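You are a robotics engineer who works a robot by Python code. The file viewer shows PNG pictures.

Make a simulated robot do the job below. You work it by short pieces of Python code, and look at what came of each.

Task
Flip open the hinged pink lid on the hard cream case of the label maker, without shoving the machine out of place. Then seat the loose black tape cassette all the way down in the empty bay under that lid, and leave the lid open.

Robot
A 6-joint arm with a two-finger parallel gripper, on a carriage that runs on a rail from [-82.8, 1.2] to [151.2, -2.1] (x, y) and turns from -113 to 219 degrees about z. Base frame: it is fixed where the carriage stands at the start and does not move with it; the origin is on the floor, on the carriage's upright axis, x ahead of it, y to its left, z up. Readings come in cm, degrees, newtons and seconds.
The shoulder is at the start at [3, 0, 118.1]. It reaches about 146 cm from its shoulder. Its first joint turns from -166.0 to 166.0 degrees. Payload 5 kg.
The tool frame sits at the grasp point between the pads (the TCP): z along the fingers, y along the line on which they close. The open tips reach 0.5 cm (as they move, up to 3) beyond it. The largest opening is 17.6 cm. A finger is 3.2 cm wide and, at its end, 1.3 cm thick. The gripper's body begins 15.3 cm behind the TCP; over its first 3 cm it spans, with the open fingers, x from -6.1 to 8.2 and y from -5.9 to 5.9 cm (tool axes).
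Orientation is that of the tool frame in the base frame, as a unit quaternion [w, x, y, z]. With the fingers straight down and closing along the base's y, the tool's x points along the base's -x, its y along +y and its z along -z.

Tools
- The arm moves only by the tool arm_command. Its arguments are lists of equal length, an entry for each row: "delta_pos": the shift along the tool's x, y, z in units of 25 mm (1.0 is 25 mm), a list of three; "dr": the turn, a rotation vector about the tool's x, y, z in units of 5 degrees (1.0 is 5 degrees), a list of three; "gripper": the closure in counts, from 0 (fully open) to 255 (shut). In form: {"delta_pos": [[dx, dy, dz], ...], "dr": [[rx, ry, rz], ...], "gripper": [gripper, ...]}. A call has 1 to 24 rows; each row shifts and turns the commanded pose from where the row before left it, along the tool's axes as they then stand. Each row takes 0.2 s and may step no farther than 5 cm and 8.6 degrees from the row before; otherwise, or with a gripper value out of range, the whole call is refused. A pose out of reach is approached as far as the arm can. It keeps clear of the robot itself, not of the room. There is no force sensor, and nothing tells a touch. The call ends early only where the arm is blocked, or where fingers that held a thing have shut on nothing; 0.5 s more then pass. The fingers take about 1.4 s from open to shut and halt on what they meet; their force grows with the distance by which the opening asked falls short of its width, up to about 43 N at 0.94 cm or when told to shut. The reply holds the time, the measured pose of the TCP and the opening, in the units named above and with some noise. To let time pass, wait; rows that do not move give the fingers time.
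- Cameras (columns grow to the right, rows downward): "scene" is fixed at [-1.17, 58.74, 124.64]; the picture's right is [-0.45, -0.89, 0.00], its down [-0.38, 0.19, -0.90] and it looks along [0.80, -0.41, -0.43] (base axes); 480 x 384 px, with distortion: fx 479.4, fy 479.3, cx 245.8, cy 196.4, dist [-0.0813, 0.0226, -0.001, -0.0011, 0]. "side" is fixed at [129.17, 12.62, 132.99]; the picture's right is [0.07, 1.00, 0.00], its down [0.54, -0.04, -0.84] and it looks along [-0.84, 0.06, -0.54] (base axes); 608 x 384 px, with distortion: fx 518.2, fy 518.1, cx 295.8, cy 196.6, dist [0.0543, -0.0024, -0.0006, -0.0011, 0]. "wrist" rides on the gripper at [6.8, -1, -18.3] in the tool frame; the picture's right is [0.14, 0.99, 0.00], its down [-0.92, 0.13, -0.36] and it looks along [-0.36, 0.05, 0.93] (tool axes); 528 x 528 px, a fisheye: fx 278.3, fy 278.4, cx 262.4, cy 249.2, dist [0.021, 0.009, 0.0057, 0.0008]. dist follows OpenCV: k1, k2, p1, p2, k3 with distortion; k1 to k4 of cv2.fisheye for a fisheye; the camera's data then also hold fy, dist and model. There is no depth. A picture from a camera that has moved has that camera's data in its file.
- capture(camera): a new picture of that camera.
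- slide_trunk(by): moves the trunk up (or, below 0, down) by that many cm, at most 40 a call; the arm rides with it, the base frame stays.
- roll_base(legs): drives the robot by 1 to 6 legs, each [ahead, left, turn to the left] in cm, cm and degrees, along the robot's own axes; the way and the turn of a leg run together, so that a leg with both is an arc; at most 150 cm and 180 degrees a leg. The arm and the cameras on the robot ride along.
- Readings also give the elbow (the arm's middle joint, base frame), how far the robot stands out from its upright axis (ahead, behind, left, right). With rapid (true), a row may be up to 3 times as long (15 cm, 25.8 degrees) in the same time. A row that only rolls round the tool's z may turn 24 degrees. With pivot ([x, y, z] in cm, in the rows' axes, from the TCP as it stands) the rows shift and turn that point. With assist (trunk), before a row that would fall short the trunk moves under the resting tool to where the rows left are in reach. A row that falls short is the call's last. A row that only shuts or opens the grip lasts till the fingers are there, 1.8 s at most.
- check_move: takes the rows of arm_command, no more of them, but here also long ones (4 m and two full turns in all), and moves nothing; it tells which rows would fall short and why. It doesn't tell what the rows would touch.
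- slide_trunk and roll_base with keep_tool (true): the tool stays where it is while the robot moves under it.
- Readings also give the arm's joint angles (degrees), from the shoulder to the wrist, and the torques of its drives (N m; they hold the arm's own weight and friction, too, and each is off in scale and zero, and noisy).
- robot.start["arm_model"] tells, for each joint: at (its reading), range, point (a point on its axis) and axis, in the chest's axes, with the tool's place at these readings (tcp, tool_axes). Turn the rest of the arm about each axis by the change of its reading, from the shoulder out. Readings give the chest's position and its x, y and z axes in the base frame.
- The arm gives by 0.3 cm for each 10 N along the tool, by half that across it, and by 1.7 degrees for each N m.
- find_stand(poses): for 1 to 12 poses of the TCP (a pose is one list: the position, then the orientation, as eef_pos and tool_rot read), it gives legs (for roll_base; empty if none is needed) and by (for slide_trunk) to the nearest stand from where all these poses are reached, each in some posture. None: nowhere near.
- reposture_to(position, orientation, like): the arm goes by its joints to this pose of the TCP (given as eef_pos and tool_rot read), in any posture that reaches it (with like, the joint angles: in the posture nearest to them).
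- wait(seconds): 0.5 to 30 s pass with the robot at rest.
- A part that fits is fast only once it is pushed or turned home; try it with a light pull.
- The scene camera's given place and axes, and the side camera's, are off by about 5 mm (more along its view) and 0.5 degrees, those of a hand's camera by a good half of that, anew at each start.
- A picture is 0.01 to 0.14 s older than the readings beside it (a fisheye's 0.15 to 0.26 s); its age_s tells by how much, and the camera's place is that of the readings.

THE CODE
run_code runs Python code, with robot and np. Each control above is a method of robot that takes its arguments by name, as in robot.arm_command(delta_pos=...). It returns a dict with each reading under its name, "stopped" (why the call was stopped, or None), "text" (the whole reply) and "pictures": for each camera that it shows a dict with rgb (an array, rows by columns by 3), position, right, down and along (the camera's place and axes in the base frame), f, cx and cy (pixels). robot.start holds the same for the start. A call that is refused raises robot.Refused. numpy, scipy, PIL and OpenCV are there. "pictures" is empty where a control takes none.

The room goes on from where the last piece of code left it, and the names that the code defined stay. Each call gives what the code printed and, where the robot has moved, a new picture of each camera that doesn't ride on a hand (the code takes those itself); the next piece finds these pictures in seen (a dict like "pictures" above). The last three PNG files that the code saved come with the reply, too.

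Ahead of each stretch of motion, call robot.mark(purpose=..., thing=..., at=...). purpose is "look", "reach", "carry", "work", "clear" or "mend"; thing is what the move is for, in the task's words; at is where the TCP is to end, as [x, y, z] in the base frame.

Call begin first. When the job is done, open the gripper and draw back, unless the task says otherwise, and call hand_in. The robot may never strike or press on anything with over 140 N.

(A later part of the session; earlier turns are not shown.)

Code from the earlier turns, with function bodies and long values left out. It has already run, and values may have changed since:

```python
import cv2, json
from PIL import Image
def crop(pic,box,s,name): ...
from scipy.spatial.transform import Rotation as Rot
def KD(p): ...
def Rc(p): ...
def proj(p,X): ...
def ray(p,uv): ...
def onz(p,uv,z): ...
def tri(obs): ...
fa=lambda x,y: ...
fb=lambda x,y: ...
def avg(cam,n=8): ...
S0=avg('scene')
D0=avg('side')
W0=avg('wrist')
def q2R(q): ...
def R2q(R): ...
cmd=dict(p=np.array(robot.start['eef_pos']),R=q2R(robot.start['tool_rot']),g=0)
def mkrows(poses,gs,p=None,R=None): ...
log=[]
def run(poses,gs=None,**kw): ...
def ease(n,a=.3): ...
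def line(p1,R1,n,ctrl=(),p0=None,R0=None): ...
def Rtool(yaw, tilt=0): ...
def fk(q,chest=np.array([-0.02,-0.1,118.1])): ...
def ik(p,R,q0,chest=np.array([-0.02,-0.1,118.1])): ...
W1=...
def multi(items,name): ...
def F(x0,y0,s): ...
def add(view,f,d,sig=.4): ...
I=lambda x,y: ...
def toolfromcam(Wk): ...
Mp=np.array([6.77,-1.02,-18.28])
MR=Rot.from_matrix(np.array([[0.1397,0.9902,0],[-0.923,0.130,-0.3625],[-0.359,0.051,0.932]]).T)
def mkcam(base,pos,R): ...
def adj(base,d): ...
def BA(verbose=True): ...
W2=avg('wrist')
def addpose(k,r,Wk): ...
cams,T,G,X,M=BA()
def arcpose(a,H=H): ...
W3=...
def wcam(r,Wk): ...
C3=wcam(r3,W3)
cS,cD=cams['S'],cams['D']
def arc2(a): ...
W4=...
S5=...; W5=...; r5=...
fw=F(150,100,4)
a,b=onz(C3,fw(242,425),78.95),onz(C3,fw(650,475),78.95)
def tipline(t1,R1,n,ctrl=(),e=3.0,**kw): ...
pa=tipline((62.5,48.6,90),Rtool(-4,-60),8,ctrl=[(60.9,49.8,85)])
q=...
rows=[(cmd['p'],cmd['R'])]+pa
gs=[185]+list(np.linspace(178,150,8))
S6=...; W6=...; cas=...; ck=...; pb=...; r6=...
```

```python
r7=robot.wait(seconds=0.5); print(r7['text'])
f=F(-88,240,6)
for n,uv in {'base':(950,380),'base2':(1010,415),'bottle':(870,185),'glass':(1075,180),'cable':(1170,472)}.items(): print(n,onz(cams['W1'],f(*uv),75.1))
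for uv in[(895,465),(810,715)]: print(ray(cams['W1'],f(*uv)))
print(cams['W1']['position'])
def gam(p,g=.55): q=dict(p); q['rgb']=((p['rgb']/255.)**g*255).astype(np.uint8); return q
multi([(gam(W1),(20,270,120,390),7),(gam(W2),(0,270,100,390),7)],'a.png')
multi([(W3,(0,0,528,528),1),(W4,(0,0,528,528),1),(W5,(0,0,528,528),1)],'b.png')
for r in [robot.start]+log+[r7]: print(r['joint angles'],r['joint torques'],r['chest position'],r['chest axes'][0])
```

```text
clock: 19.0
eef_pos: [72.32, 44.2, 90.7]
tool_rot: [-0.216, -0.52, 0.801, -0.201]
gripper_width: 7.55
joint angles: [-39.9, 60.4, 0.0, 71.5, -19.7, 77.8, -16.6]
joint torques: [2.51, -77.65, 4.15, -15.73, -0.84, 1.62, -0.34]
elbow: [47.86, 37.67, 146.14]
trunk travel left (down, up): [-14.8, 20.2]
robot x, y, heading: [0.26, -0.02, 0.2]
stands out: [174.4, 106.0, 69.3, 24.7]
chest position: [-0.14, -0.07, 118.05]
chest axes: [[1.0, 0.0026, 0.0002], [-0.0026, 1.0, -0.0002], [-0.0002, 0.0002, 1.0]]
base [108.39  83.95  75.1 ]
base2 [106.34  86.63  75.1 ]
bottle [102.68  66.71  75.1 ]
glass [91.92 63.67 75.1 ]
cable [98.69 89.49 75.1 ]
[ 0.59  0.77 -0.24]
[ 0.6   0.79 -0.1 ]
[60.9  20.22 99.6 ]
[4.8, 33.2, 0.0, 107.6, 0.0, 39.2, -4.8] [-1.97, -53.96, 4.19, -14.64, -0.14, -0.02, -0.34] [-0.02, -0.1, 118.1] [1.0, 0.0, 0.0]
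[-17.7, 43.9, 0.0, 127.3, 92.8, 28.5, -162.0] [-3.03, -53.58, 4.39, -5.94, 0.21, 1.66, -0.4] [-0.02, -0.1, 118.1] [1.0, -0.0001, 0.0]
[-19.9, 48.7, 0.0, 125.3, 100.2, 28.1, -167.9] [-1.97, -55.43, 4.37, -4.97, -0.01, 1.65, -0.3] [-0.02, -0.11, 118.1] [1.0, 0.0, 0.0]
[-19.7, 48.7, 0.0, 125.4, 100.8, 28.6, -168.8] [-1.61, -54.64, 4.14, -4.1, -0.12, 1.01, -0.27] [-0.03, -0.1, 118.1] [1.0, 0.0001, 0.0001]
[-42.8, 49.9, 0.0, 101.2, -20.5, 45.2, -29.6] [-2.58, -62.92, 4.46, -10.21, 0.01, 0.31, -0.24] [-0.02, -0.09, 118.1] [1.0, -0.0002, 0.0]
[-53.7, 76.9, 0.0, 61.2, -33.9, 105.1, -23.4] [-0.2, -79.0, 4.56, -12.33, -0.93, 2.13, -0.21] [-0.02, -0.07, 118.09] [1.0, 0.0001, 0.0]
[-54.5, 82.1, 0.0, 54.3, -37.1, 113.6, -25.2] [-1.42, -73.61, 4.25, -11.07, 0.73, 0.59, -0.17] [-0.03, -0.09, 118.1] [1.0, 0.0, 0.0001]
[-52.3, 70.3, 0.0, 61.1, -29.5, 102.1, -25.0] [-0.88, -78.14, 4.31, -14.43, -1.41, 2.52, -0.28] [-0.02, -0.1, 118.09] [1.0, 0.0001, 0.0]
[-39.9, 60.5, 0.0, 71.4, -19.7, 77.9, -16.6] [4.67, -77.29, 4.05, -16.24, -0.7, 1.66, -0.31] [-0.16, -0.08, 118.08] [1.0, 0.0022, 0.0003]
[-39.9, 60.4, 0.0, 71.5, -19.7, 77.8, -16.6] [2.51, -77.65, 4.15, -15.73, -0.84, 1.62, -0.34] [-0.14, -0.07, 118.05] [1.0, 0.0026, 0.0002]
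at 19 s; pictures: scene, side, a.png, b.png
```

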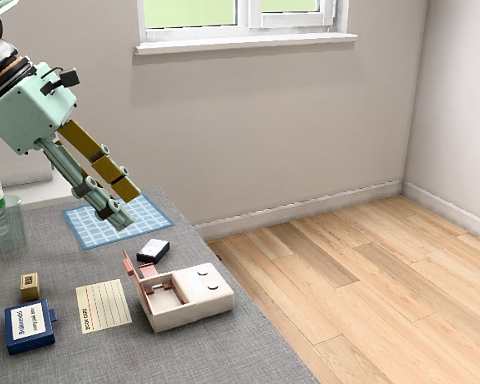

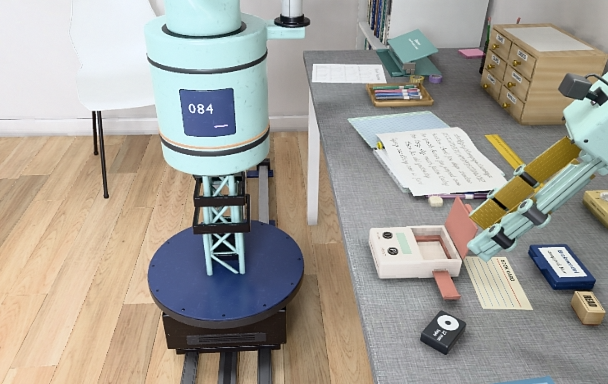

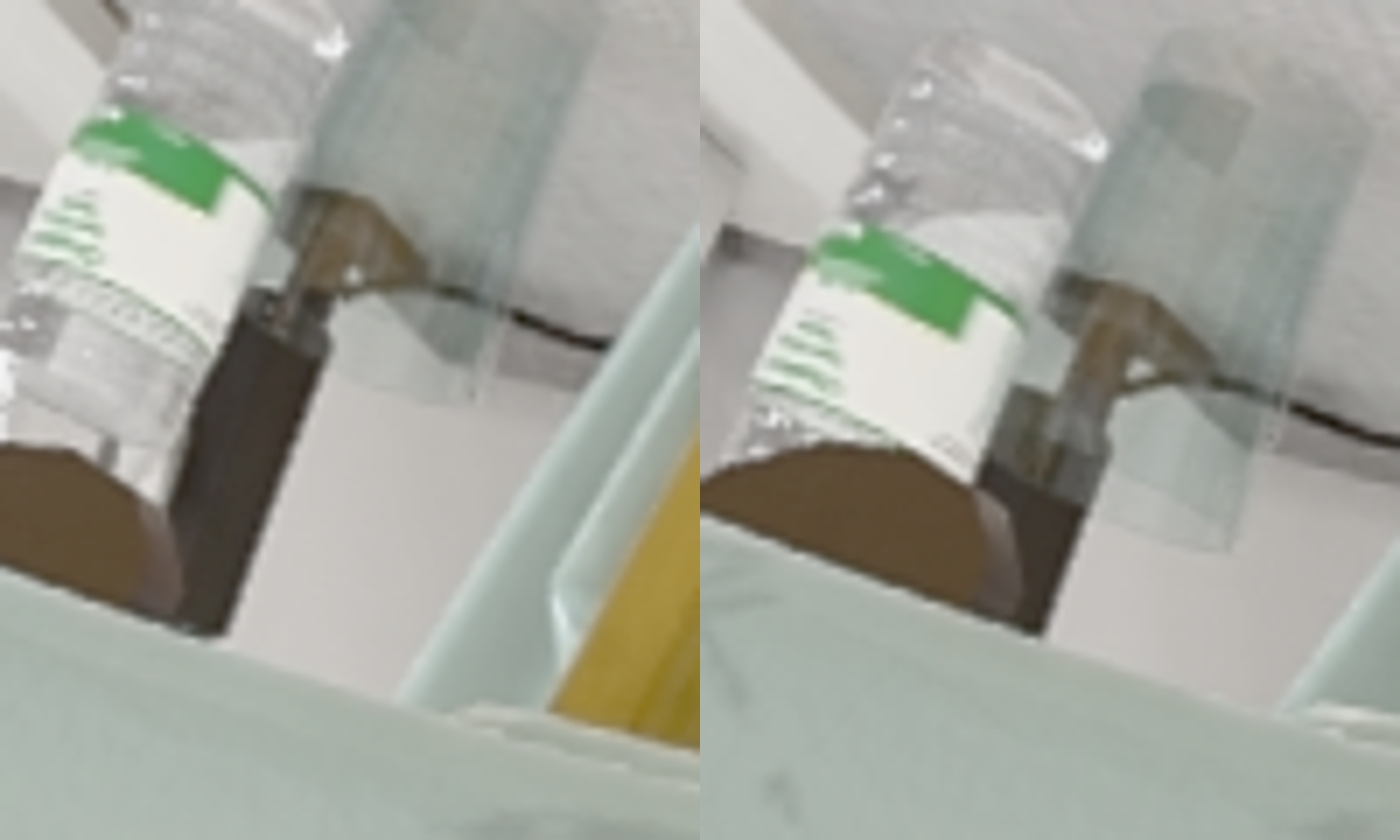

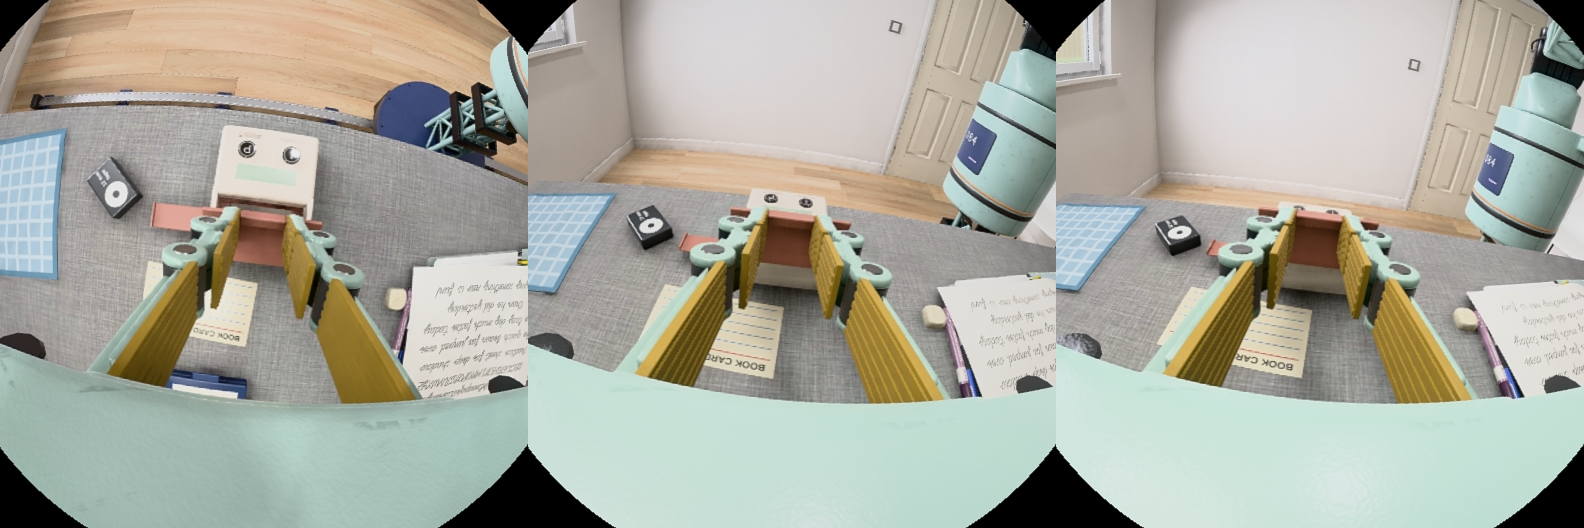

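```python
chest=np.array(r7['chest position'])
def bez(c,s):
    c=[np.array(x,float) for x in c]
    while len(c)>1: c=[a+(b-a)*s for a,b in zip(c[:-1],c[1:])]
    return c[0]
def swing(a,b):
    v=np.cross(a,b); n=np.linalg.norm(v); return Rot.from_rotvec(v/max(n,1e-12)*np.arctan2(n,a@b))
dn=np.array([0,0,-1.])
z0=cmd['R'].apply([0,0,1]); t0=cmd['p']+3*z0; w0=cmd['p']-33.3*z0
yaw0=((swing(dn,z0).inv()*cmd['R'])*Rtool(0).inv()).as_rotvec(degrees=True)[2]; print(t0,w0,yaw0)
def wp(s):
    t=bez([t0,(72,39.5,84),(74,37.8,82),(77.9,37.76,81),(77.95,37.76,78.6)],s)
    wxy=bez([w0[:2],(62,64),(57,50),(64,36),(77.95,37.76)],s)
    d=t[:2]-wxy; z=np.r_[d,-np.sqrt(36.3**2-d@d)]/36.3
    R=swing(dn,z)*Rtool(yaw0+(-44.6-yaw0)*s); return t-3*z,R
def fingerpts(p,R,w):
    return p+R.apply([[sx*1.7,sy*(w/2+b),zz] for sx in(-1,0,1) for sy in(-1,1) for b,zz in[(0,3),(1.3,3),(1.9,1.5),(2.9,-1),(2.9,-2.5),(2.7,-4.5),(3.1,-6.7)]])
boxes={'lid':((55.9,44.3,79),(65.9,46.9,85.6)),'case':((55.8,30.8,75),(66,44.4,79.2)),'tray':((66,39.3,75),(72.3,42.2,77.4))}
def clr(P): return {k:round(float(np.linalg.norm(np.maximum(0,np.maximum(np.array(a)-P,P-np.array(b))),axis=1).min()),1) for k,(a,b) in boxes.items()}
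pc=[wp(s) for s in ease(24,.25)]; q=r7['joint angles']
for p_,R_ in pc:
    q,c=ik(p_,R_,q); print(p_,p_-R_.apply([0,0,33.3]),clr(fingerpts(p_,R_,7.6)),q.round())
print(robot.check_move(**mkrows(pc,146))['text'])
```

```text
[71.9  42.52 88.26] [ 76.89  62.46 118.18] -24.01765953746833
[72.29 44.12 90.65] [ 76.62  62.49 118.09] {'lid': 2.2, 'case': 7.8, 'tray': 9.9} [-40.  60.   0.  72. -20.  78. -16.]
[72.23 43.97 90.42] [ 75.81  62.55 117.82] {'lid': 2.1, 'case': 7.4, 'tray': 9.5} [-41.  60.   0.  73. -21.  76. -14.]
[72.15 43.73 90.04] [ 74.51  62.56 117.4 ] {'lid': 1.8, 'case': 6.9, 'tray': 8.9} [-41.  60.   0.  75. -23.  74. -12.]
[72.06 43.39 89.53] [ 72.81  62.43 116.83] {'lid': 1.7, 'case': 6.2, 'tray': 8.0} [-42.  59.   0.  77. -26.  71.  -8.]
[71.99 42.95 88.92] [ 70.8   62.02 116.19] {'lid': 1.2, 'case': 5.5, 'tray': 7.1} [-42.  58.   0.  81. -29.  68.  -4.]
[71.98 42.42 88.23] [ 68.65  61.19 115.54] {'lid': 1.0, 'case': 4.8, 'tray': 6.0} [-43.  57.   0.  84. -32.  63.   2.]
[72.05 41.86 87.56] [ 66.66  59.91 115.02] {'lid': 0.4, 'case': 4.4, 'tray': 5.1} [-43.  56.   0.  88. -36.  59.   8.]
[72.21 41.32 86.96] [ 65.06  58.31 114.69] {'lid': 0.6, 'case': 4.0, 'tray': 4.3} [-43.  55.   0.  92. -40.  54.  13.]
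[72.45 40.81 86.42] [ 63.85  56.46 114.53] {'lid': 0.6, 'case': 3.6, 'tray': 3.7} [-43.  54.   0.  95. -44.  49.  18.]
[72.77 40.32 85.93] [ 63.03  54.42 114.49] {'lid': 1.0, 'case': 3.5, 'tray': 3.2} [-42.  53.   0.  98. -47.  44.  23.]
[73.15 39.87 85.5 ] [ 62.6   52.25 114.56] {'lid': 1.2, 'case': 3.5, 'tray': 2.9} [-41.  52.   0. 101. -51.  39.  28.]
[73.6  39.46 85.09] [ 62.55  50.01 114.68] {'lid': 1.5, 'case': 3.6, 'tray': 2.6} [-40.  51.   0. 103. -53.  35.  32.]
[74.08 39.08 84.72] [ 62.88  47.78 114.85] {'lid': 2.0, 'case': 3.8, 'tray': 2.4} [-39.  51.   0. 105. -56.  30.  34.]
[74.61 38.75 84.36] [ 63.58  45.62 115.03] {'lid': 2.7, 'case': 4.1, 'tray': 2.2} [-37.  50.   0. 106. -56.  26.  35.]
[75.15 38.46 84.02] [ 64.64  43.59 115.2 ] {'lid': 3.2, 'case': 4.4, 'tray': 1.9} [-35.  50.   0. 106. -54.  22.  34.]
[75.7  38.22 83.67] [ 66.06  41.75 115.35] {'lid': 3.8, 'case': 4.8, 'tray': 1.8} [-34.  50.   0. 106. -49.  19.  28.]
[76.24 38.03 83.32] [ 67.81  40.17 115.46] {'lid': 4.4, 'case': 5.2, 'tray': 1.6} [-32.  50.   0. 105. -39.  18.  18.]
[76.76 37.89 82.94] [ 69.9   38.92 115.51] {'lid': 5.1, 'case': 5.6, 'tray': 1.5} [-30.  51.   0. 104. -25.  18.   5.]
[77.19 37.8  82.58] [ 72.08  38.11 115.48] {'lid': 5.7, 'case': 6.1, 'tray': 1.5} [-29.  51.   0. 102. -14.  20.  -6.]
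[77.51 37.76 82.25] [ 74.05  37.73 115.37] {'lid': 6.2, 'case': 6.4, 'tray': 1.5} [-28.  52.   0.  99.  -7.  24. -13.]
[77.72 37.75 81.98] [ 75.7   37.63 115.22] {'lid': 6.5, 'case': 6.6, 'tray': 1.5} [-27.  53.   0.  97.  -3.  27. -16.]
[77.86 37.75 81.77] [ 76.93  37.66 115.06] {'lid': 6.7, 'case': 6.7, 'tray': 1.5} [-27.  54.   0.  95.  -1.  30. -18.]
[77.93 37.76 81.64] [ 77.69  37.73 114.94] {'lid': 6.8, 'case': 6.7, 'tray': 1.5} [-27.  54.   0.  94.  -0.  31. -18.]
[77.95 37.76 81.6 ] [ 77.95  37.76 114.9 ] {'lid': 6.8, 'case': 6.8, 'tray': 1.5} [-27.  54.   0.  94.  -0.  32. -19.]
every row is in reach
at 19 s; pictures: scene, side
```

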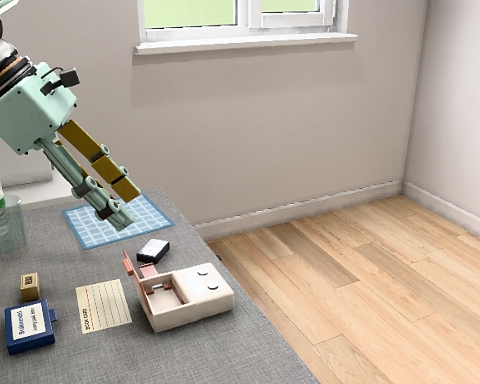

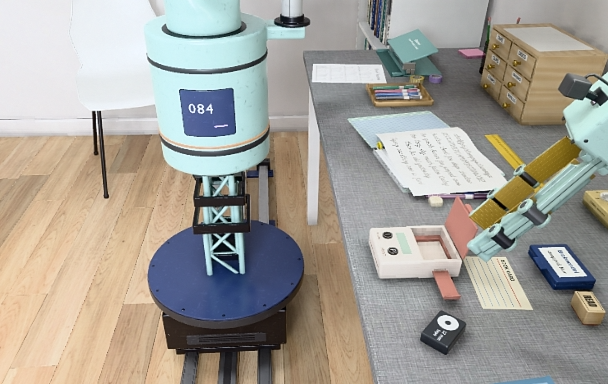

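```python
def wp(s):
    t=bez([t0,(75.5,39.5,85),(77,37.3,83.5),(77.9,37.76,81),(77.95,37.76,78.6)],s)
    wxy=bez([w0[:2],(62,64),(58,50),(64,36),(77.95,37.76)],s)
    d=t[:2]-wxy; z=np.r_[d,-np.sqrt(36.3**2-d@d)]/36.3
    R=swing(dn,z)*Rtool(yaw0+(-44.6-yaw0)*s); return t-3*z,R
pc=[wp(.74*s) for s in ease(17,.3)]; pd=[wp(.74+.26*s) for s in ease(13,.25)]
cl=[clr(fingerpts(p_,R_,7.6)) for p_,R_ in pc+pd]; mn={k:min(c[k] for c in cl) for k in boxes}; print(mn)
print([ (p_-R_.apply([0,0,33.3])).round(1).tolist() for p_,R_ in pc[:6]], [(p_-R_.apply([0,0,18])).round(1).tolist() for p_,R_ in pc[:6]])
if min(mn.values())>1.3:
    robot.mark(purpose='mend',thing='way to the black tape cassette, round an obstacle overhead',at=pc[-1][0].tolist())
    r8=run(pc)
    if r8['stopped']: cmd.update(p=np.array(r8['eef_pos']),R=q2R(r8['tool_rot']))
    print(r8['chest position'],r8['chest axes'])
    W8=avg('wrist'); C8=wcam(r8,W8); cmd8=dict(cmd); S8=avg('scene');D8=avg('side')
    crop(W8,(0,0,528,528),2,'a.png')
```

```text
{'lid': 2.0, 'case': 5.4, 'tray': 1.5}
[[76.5, 62.5, 118.1], [75.5, 62.6, 117.8], [73.8, 62.5, 117.4], [71.7, 62.2, 116.8], [69.3, 61.5, 116.0], [67.1, 60.1, 115.3]] [[74.6, 54.0, 105.5], [74.1, 54.0, 105.2], [73.3, 53.8, 104.8], [72.3, 53.5, 104.3], [71.2, 52.8, 103.6], [70.2, 51.7, 102.9]]
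stopped None t 22.9 pos [76.68, 38.24, 83.81] err [ 0.01  0.19 -0.12] rot err [0.52 0.13 0.17] w 7.57
 q [-32.4, 49.8, 0.0, 105.9, -48.1, 18.0, 27.0] tau [-2.24, -63.83, 4.22, -10.78, -0.36, 0.03, -0.31]
[-0.13, -0.1, 118.05] [[1.0, 0.0027, 0.0], [-0.0027, 1.0, 0.0001], [0.0, -0.0001, 1.0]]
at 23 s; pictures: scene, side, a.png
```

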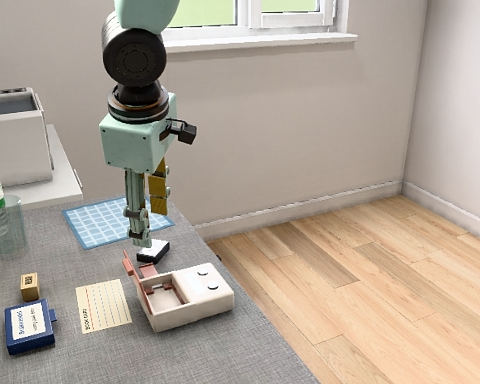

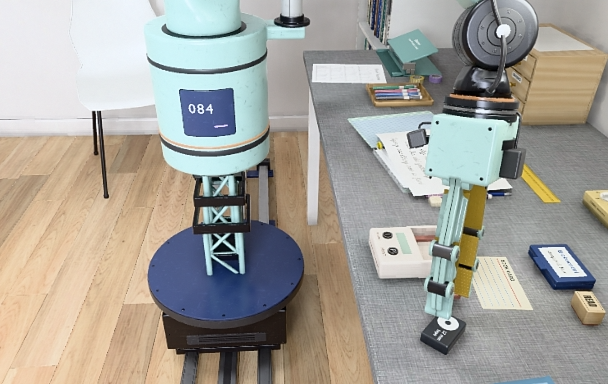

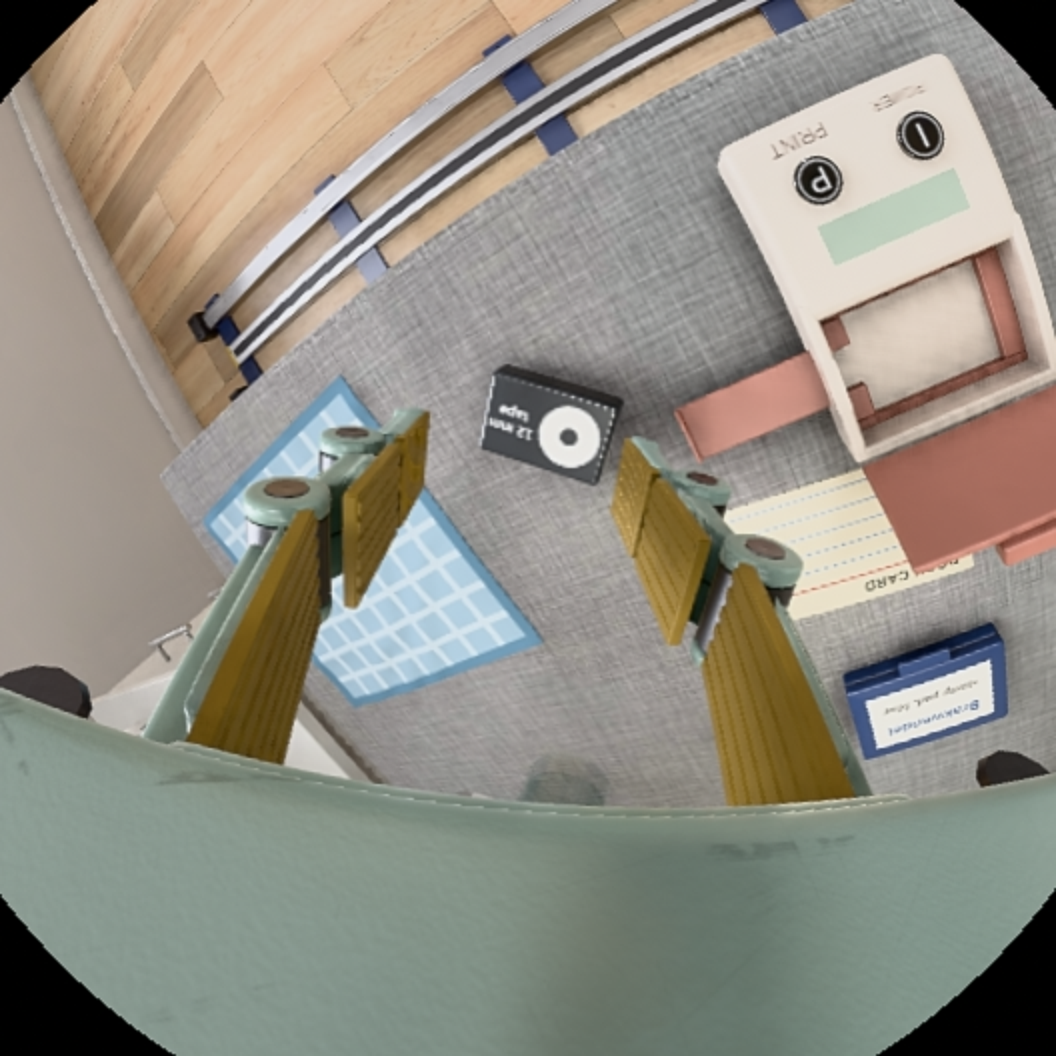

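```python
def rect(C,ctr,yaw,z,hw,hh,s=80,grid=True,img=None):
    u=(np.arange(int(2*hw*s))+.5)/s-hw; v=hh-(np.arange(int(2*hh*s))+.5)/s
    U,V=np.meshgrid(u,v); c,sn=np.cos(np.radians(yaw)),np.sin(np.radians(yaw))
    Pw=np.c_[(ctr[0]+c*U-sn*V).ravel(),(ctr[1]+sn*U+c*V).ravel(),np.full(U.size,z)]
    uv=proj(C,Pw).astype(np.float32).reshape(*U.shape,2)
    im=cv2.remap(C['rgb'] if img is None else img,uv[...,0],uv[...,1],cv2.INTER_CUBIC)
    if grid:
        for i in range(-int(hw),int(hw)+1):
            for j in range(-int(hh),int(hh)+1): cv2.drawMarker(im,(int((i+hw)*s),int((hh-j)*s)),(0,120,255) if i or j else (255,0,0),cv2.MARKER_CROSS,9,1)
    return im
def save(im,n): Image.fromarray(im).save(n)
save(rect(C8,(60.9,41.1),-.95,78.95,6,4,100),'a.png')
save(rect(C8,(60.9,41.1),-.95,77.2,6,4,100),'b.png')
save(rect(C8,cas,-44.6,76.8,4,3.5,100),'c.png')
print(C8['position'])
f=F(0,0,2)
for k,uv in {'mat-x+y':(544,640),'mat-x-y':(340,375),'reel':(568,437),'btnP':(819,180),'btnI':(922,135)}.items(): print(k,onz(C8,f(*uv),X[k][2]),X[k])
```

```text
[ 67.89  34.09 100.51]
mat-x+y [85.33 49.46 75.43] [85.63 49.63 75.43]
mat-x-y [87.49 29.92 75.15] [87.59 29.97 75.15]
reel [76.99 38.65 76.86] [77.07 38.63 76.86]
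btnP [62.73 33.71 79.16] [62.83 33.25 79.16]
btnI [58.33 33.77 79.17] [58.43 33.3  79.17]
at 23 s; pictures: a.png, b.png, c.png
```

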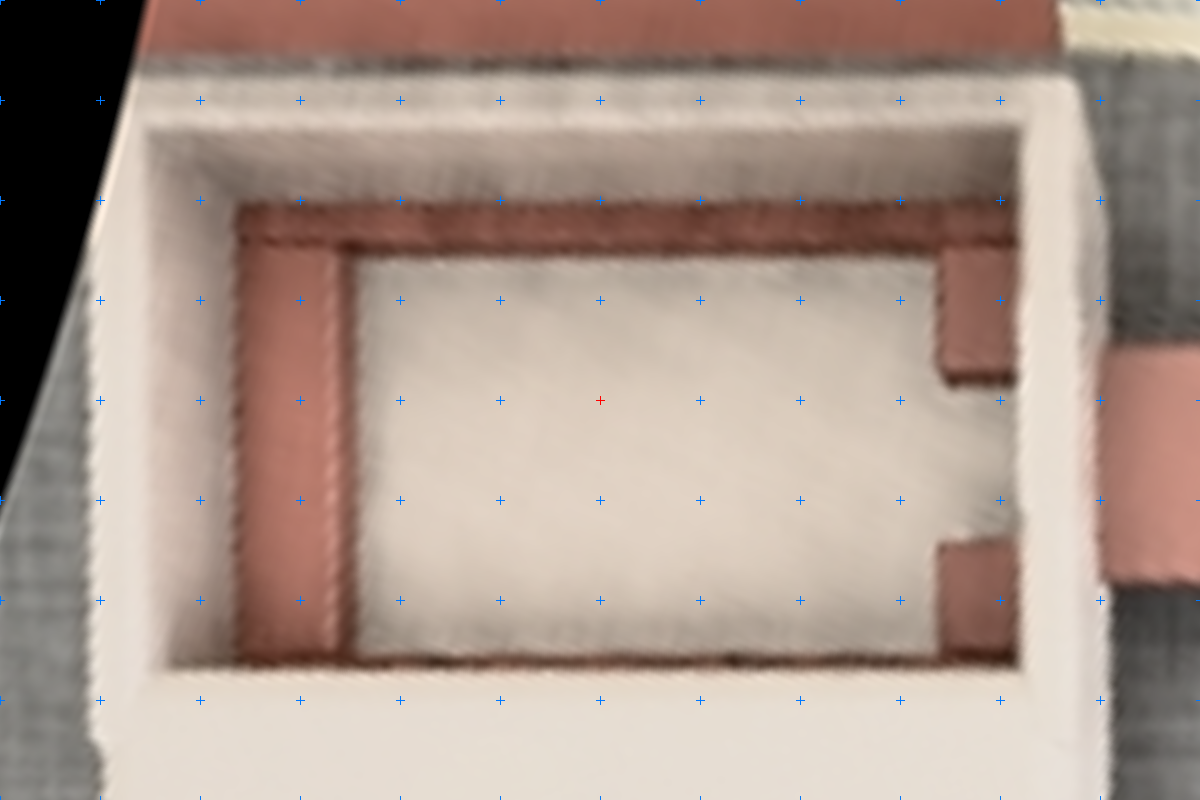

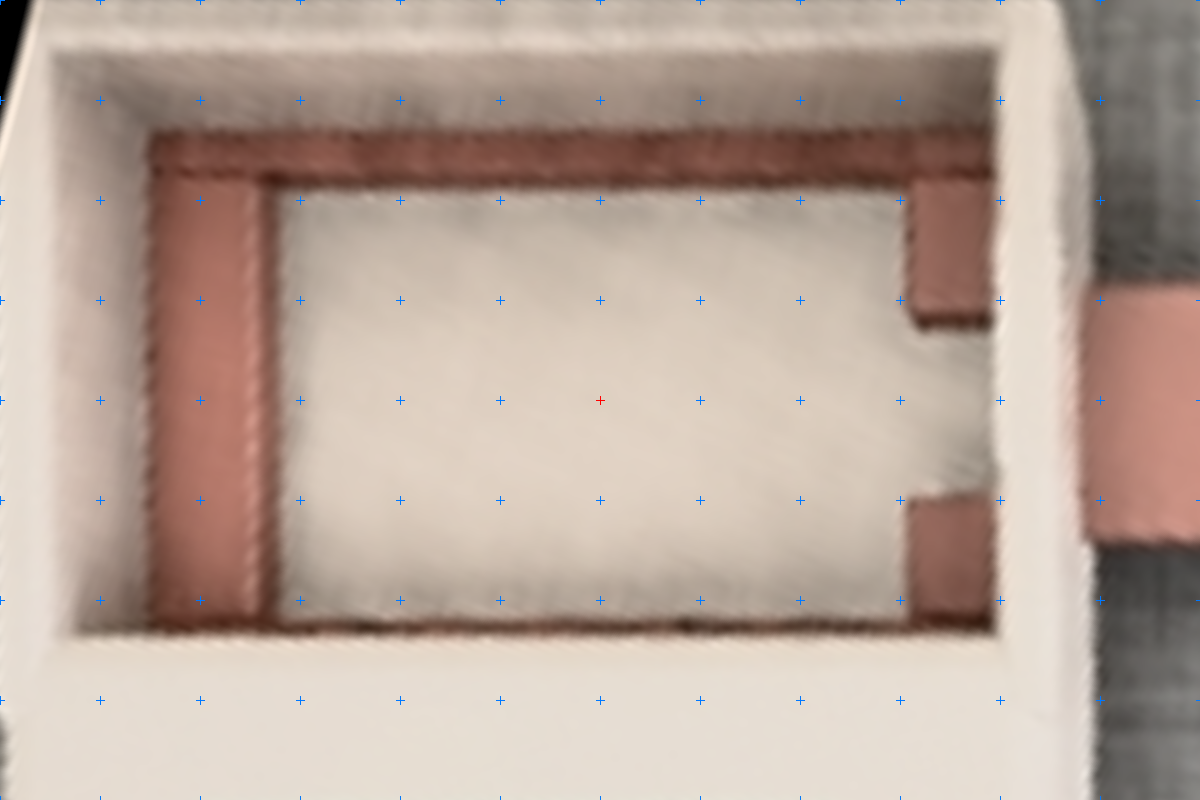

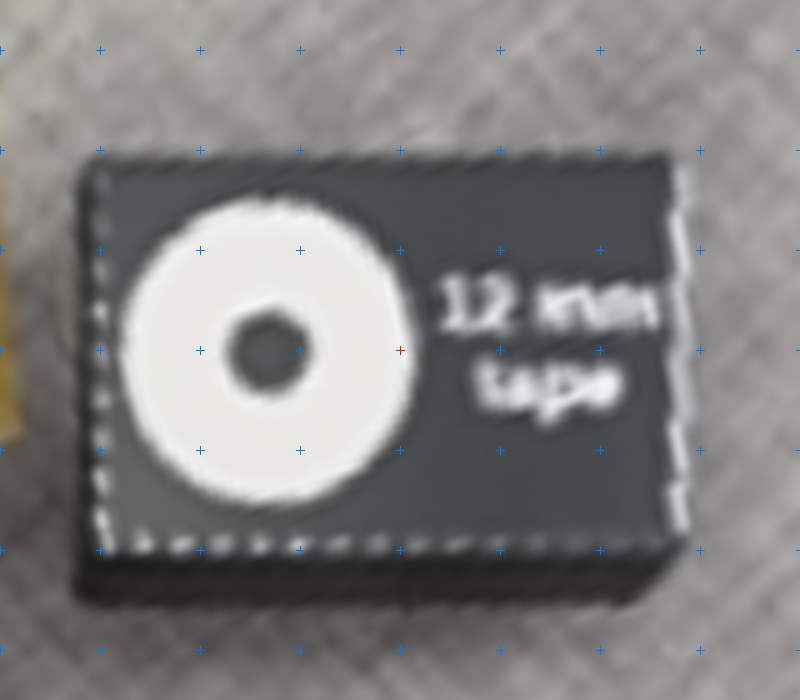

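```python
gc=np.array([77.92,37.77,79.17]); Rc_=Rtool(-44.6,0)
pd=tipline(gc-[0,0,3],Rc_,14,ctrl=[(77.85,37.77,80),(77.92,37.77,78.5)])
cl=[clr(fingerpts(p_,R_,7.6)) for p_,R_ in pd]; print({k:min(c[k] for c in cl) for k in boxes})
print(fingerpts(gc,Rc_,7.6)[[8,9,22,23,36,37]])
print(onz(C8,f(674,411),77.3),onz(C8,f(700,461),77.3))
```

```text
{'lid': 4.6, 'case': 5.7, 'tray': 0.5}
[[75.48 42.56 76.17]
 [75.06 42.98 77.67]
 [74.29 41.35 76.17]
 [73.86 41.77 77.67]
 [73.1  40.14 76.17]
 [72.67 40.56 77.67]]
[71.98 39.55 77.3 ] [71.95 42.09 77.3 ]
at 23 s; pictures: none, as the robot has not moved
```

```python
robot.mark(purpose='reach',thing='black tape cassette',at=gc.tolist())
r9=run(pd,[146]*5+[153]*9)
if r9['stopped']: cmd.update(p=np.array(r9['eef_pos']),R=q2R(r9['tool_rot']))
print(r9['chest position'],r9['chest axes'])
W9=avg('wrist'); C9=wcam(r9,W9); cmd9=dict(cmd); S9=avg('scene');D9=avg('side')
crop(W9,(180,170,350,290),7,'a.png')
crop(S9,(115,200,195,280),11,'b.png')
crop(D9,(395,280,495,370),10,'c.png')
```

```text
stopped None t 26.8 pos [78.09, 37.62, 79.15] err [ 0.17 -0.15 -0.02] rot err [ 0.21  0.09 -0.22] w 6.99
 q [-26.3, 55.9, 0.0, 93.7, 0.3, 30.3, -19.0] tau [-2.32, -69.57, 4.32, -12.09, -0.12, -0.05, -0.32]
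[-0.12, -0.11, 118.05] [[1.0, 0.0027, -0.0001], [-0.0027, 1.0, 0.0001], [0.0001, -0.0001, 1.0]]
at 27 s; pictures: scene, side, a.png, b.png, c.png
```

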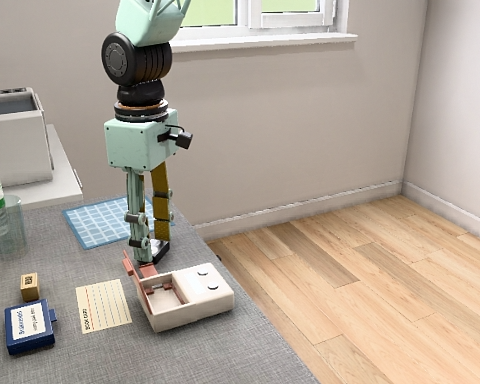

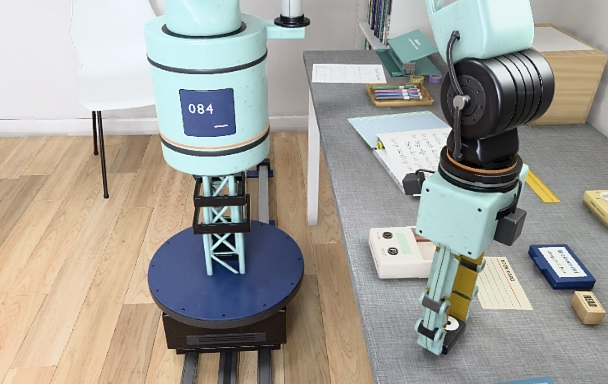

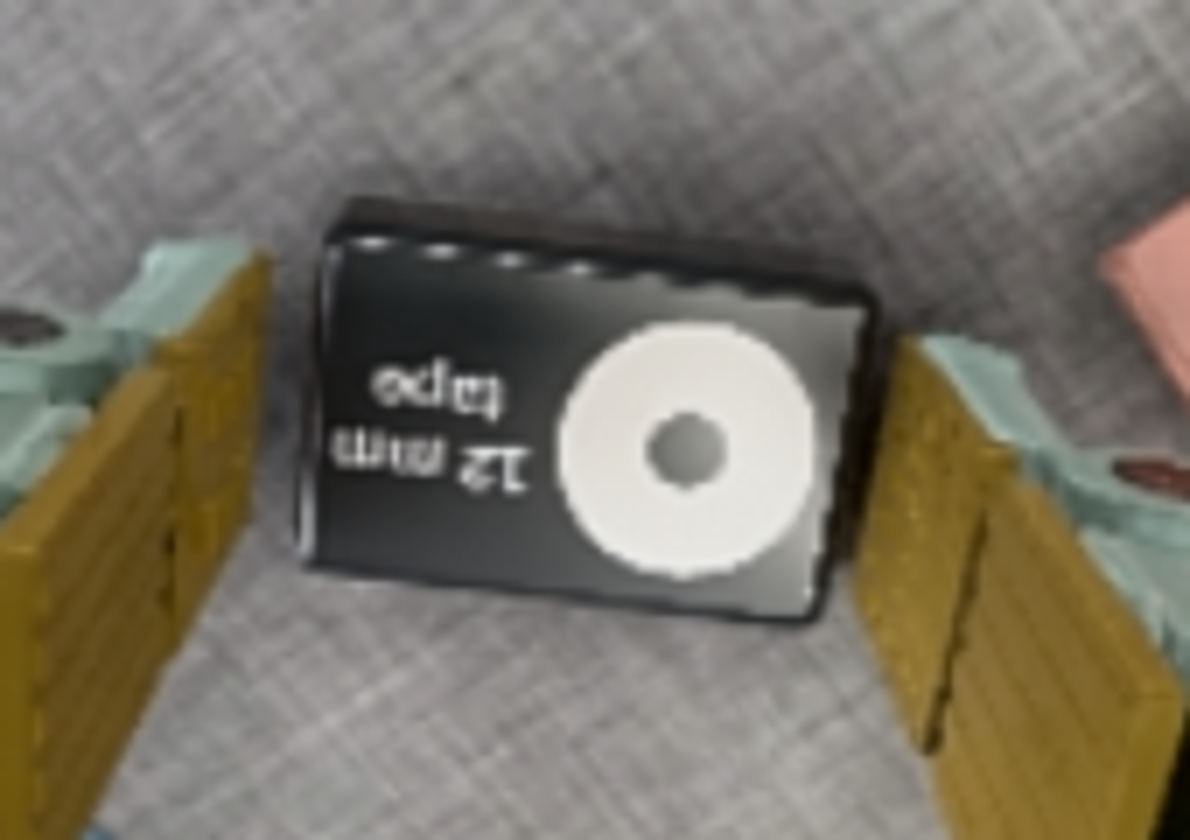

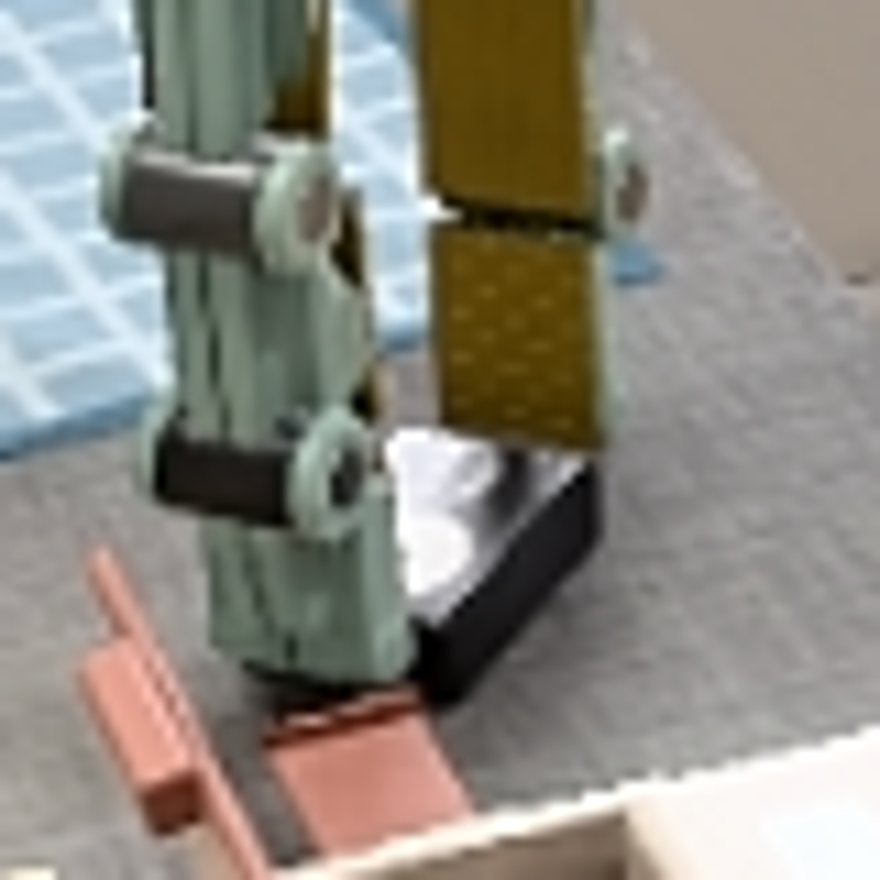

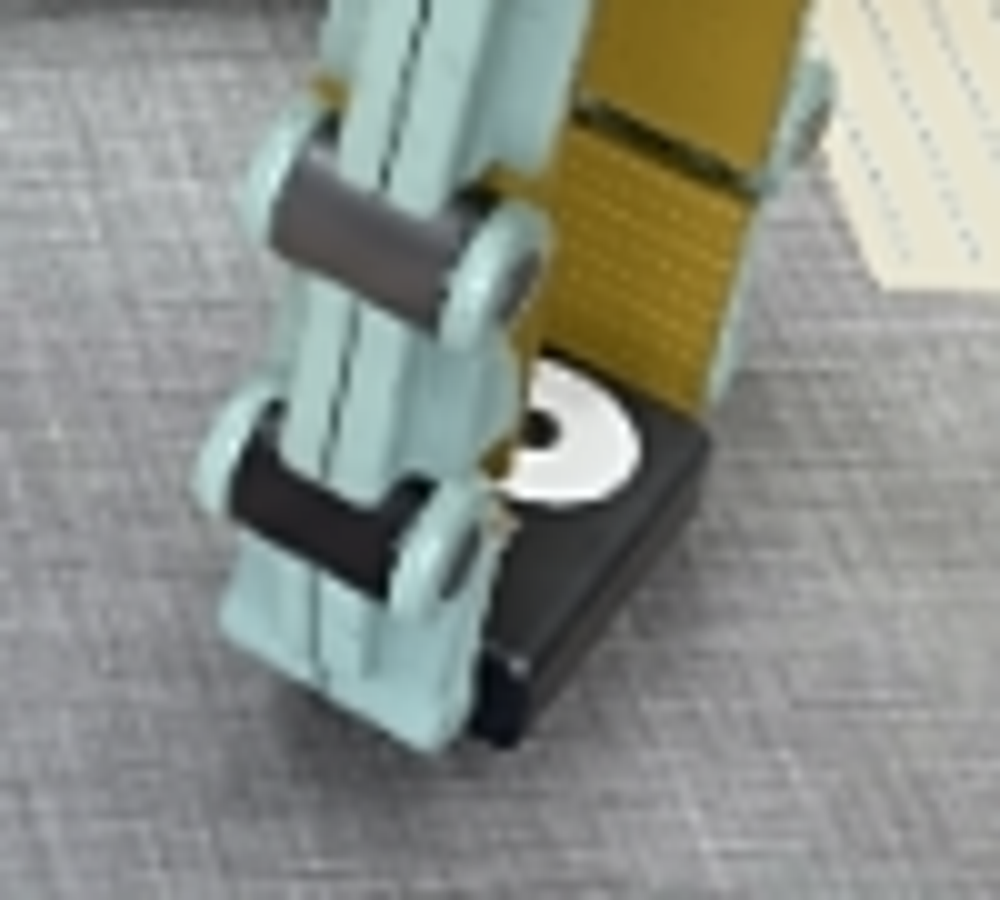

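```python
fw,fs=F(180,170,7),F(115,200,11)
f2=F(0,0,2)
pt_=lambda v:np.array(r9['eef_pos'])+cmd['R'].apply(v)
for n,v,uv in[('k1+',(1.71,3.5+1.75,2.74-4.47),fs(346,476)),('k2+',(1.7,3.5+1.88,2.74-9.47),fs(315,205)),('k1-',(1.71,-3.5-1.75,2.74-4.47),fs(632,186))]:
    print(n,proj(cS,pt_(v))[0]-uv, tri([(cS,uv),(C9,proj(mkcam(C9,pt_(Mp+M[:3]),cmd['R']*Rot.from_rotvec(M[3:],degrees=True)*MR),pt_(v))[0])])[0],pt_(v))
print('reel',tri([(C9,fw(686,450)),(cD,fb(589,706)),(cS,F(130,170,7)(141,563))]))
CT=mkcam(W9,Mp+M[:3],Rot.from_rotvec(M[3:],degrees=True)*MR)  # camera in the tool frame
for zt in(2.3,2.4): print([onz(CT,fw(*uv),zt) for uv in[(322,232),(880,298),(820,627),(295,567),(686,450)]])
print([onz(CT,fw(*uv),2.74) for uv in[(274,256),(900,336)]],[onz(CT,fw(*uv),2.4) for uv in[(143,255),(1024,372)]])
save(rect(C9,cas,-44.6,76.8,5.5,3.5,100),'a.png')
```

```text
k1+ [ 0.42 -0.01] [73.1  40.15 80.91] [73.15 40.09 80.88]
k2+ [0.35 0.15] [73.03 40.23 85.92] [73.07 40.19 85.88]
k1- [-0.19  0.49] [80.44 32.74 81.09] [80.63 32.72 80.88]
reel (array([77.06, 38.6 , 76.84]), [array([0.5, 0.8]), array([-0.2,  0.2]), array([ 0.2, -0. ])])
[array([ 1.97, -2.96,  2.3 ]), array([2.07, 3.11, 2.3 ]), array([-1.84,  3.15,  2.3 ]), array([-1.92, -2.9 ,  2.3 ]), array([0.06, 1.28, 2.3 ])]
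[array([ 1.95, -2.97,  2.4 ]), array([2.05, 3.13, 2.4 ]), array([-1.88,  3.17,  2.4 ]), array([-1.96, -2.91,  2.4 ]), array([0.03, 1.29, 2.4 ])]
[array([ 1.54, -3.51,  2.74]), array([1.58, 3.5 , 2.74])] [array([ 1.46, -4.91,  2.4 ]), array([1.46, 4.9 , 2.4 ])]
at 27 s; pictures: a.png
```

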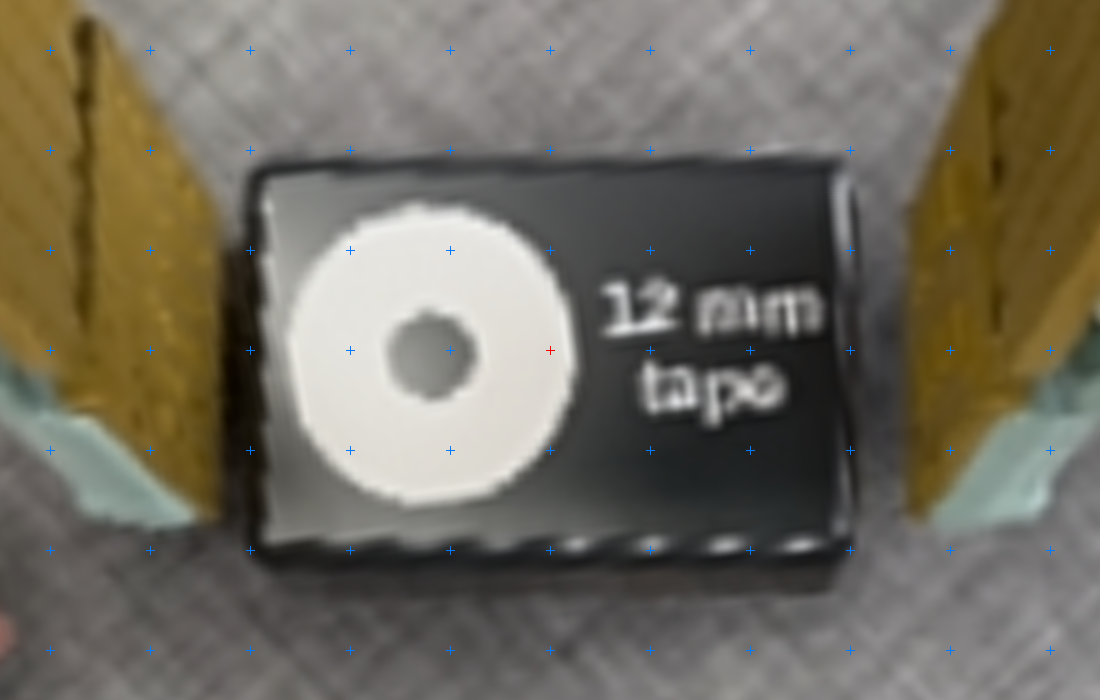

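```python
r=run([(cmd['p'],cmd['R'])],175)
bay=np.array([60.8,41.1]); Rb=Rtool(-.95,0)
pe=line([*bay,83.2],Rb,17,ctrl=[(77.5,37.8,86.5),(61,40.8,88)])
def caspts(p,R): return p+R.apply([[sx*2,sy*3.05,4.08] for sx in(-1,0,1) for sy in(-1,-.5,0,.5,1)])
cl=[clr(np.r_[fingerpts(p_,R_,6.1),caspts(p_,R_)]) for p_,R_ in pe]; print(cl)
if 5.7<r['gripper_width']<6.3:
    robot.mark(purpose='carry',thing='black tape cassette',at=[*bay,81.4])
    r10=run(pe)
    W10=avg('wrist'); C10=wcam(r10,W10); cmd10=dict(cmd); S10=avg('scene');D10=avg('side')
    crop(W10,(180,150,350,290),7,'a.png')
    crop(S10,(115,230,245,340),8,'b.png')
    crop(D10,(360,190,490,305),8,'c.png')
```

```text
stopped None t 27.6 pos [78.08, 37.63, 79.16] err [ 0.16 -0.14 -0.01] rot err [ 0.21  0.09 -0.22] w 6.2
 q [-26.3, 55.9, 0.0, 93.7, 0.4, 30.3, -19.1] tau [-2.0, -69.1, 4.55, -12.14, -0.16, 0.07, -0.31]
[{'lid': 7.3, 'case': 6.6, 'tray': 1.0}, {'lid': 7.3, 'case': 6.5, 'tray': 1.2}, {'lid': 7.2, 'case': 6.5, 'tray': 0.9}, {'lid': 6.7, 'case': 6.2, 'tray': 1.4}, {'lid': 5.8, 'case': 5.4, 'tray': 1.8}, {'lid': 4.3, 'case': 4.1, 'tray': 2.6}, {'lid': 2.4, 'case': 3.2, 'tray': 3.4}, {'lid': 1.5, 'case': 2.4, 'tray': 4.0}, {'lid': 1.4, 'case': 2.6, 'tray': 4.4}, {'lid': 1.3, 'case': 2.7, 'tray': 4.5}, {'lid': 1.2, 'case': 2.5, 'tray': 4.3}, {'lid': 1.2, 'case': 2.1, 'tray': 3.9}, {'lid': 1.1, 'case': 1.5, 'tray': 3.5}, {'lid': 1.1, 'case': 0.9, 'tray': 3.2}, {'lid': 1.1, 'case': 0.4, 'tray': 3.0}, {'lid': 1.1, 'case': 0.0, 'tray': 2.8}, {'lid': 1.1, 'case': 0.0, 'tray': 2.8}]
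stopped None t 31.5 pos [61.02, 41.22, 83.26] err [0.22 0.12 0.06] rot err [ 0.65  0.16 -0.18] w 6.2
 q [-35.0, 47.0, 0.0, 113.0, 1.6, 19.7, -55.2] tau [-1.96, -61.36, 4.35, -8.98, -0.21, 0.02, -0.28]
at 31 s; pictures: scene, side, a.png, b.png, c.png
```

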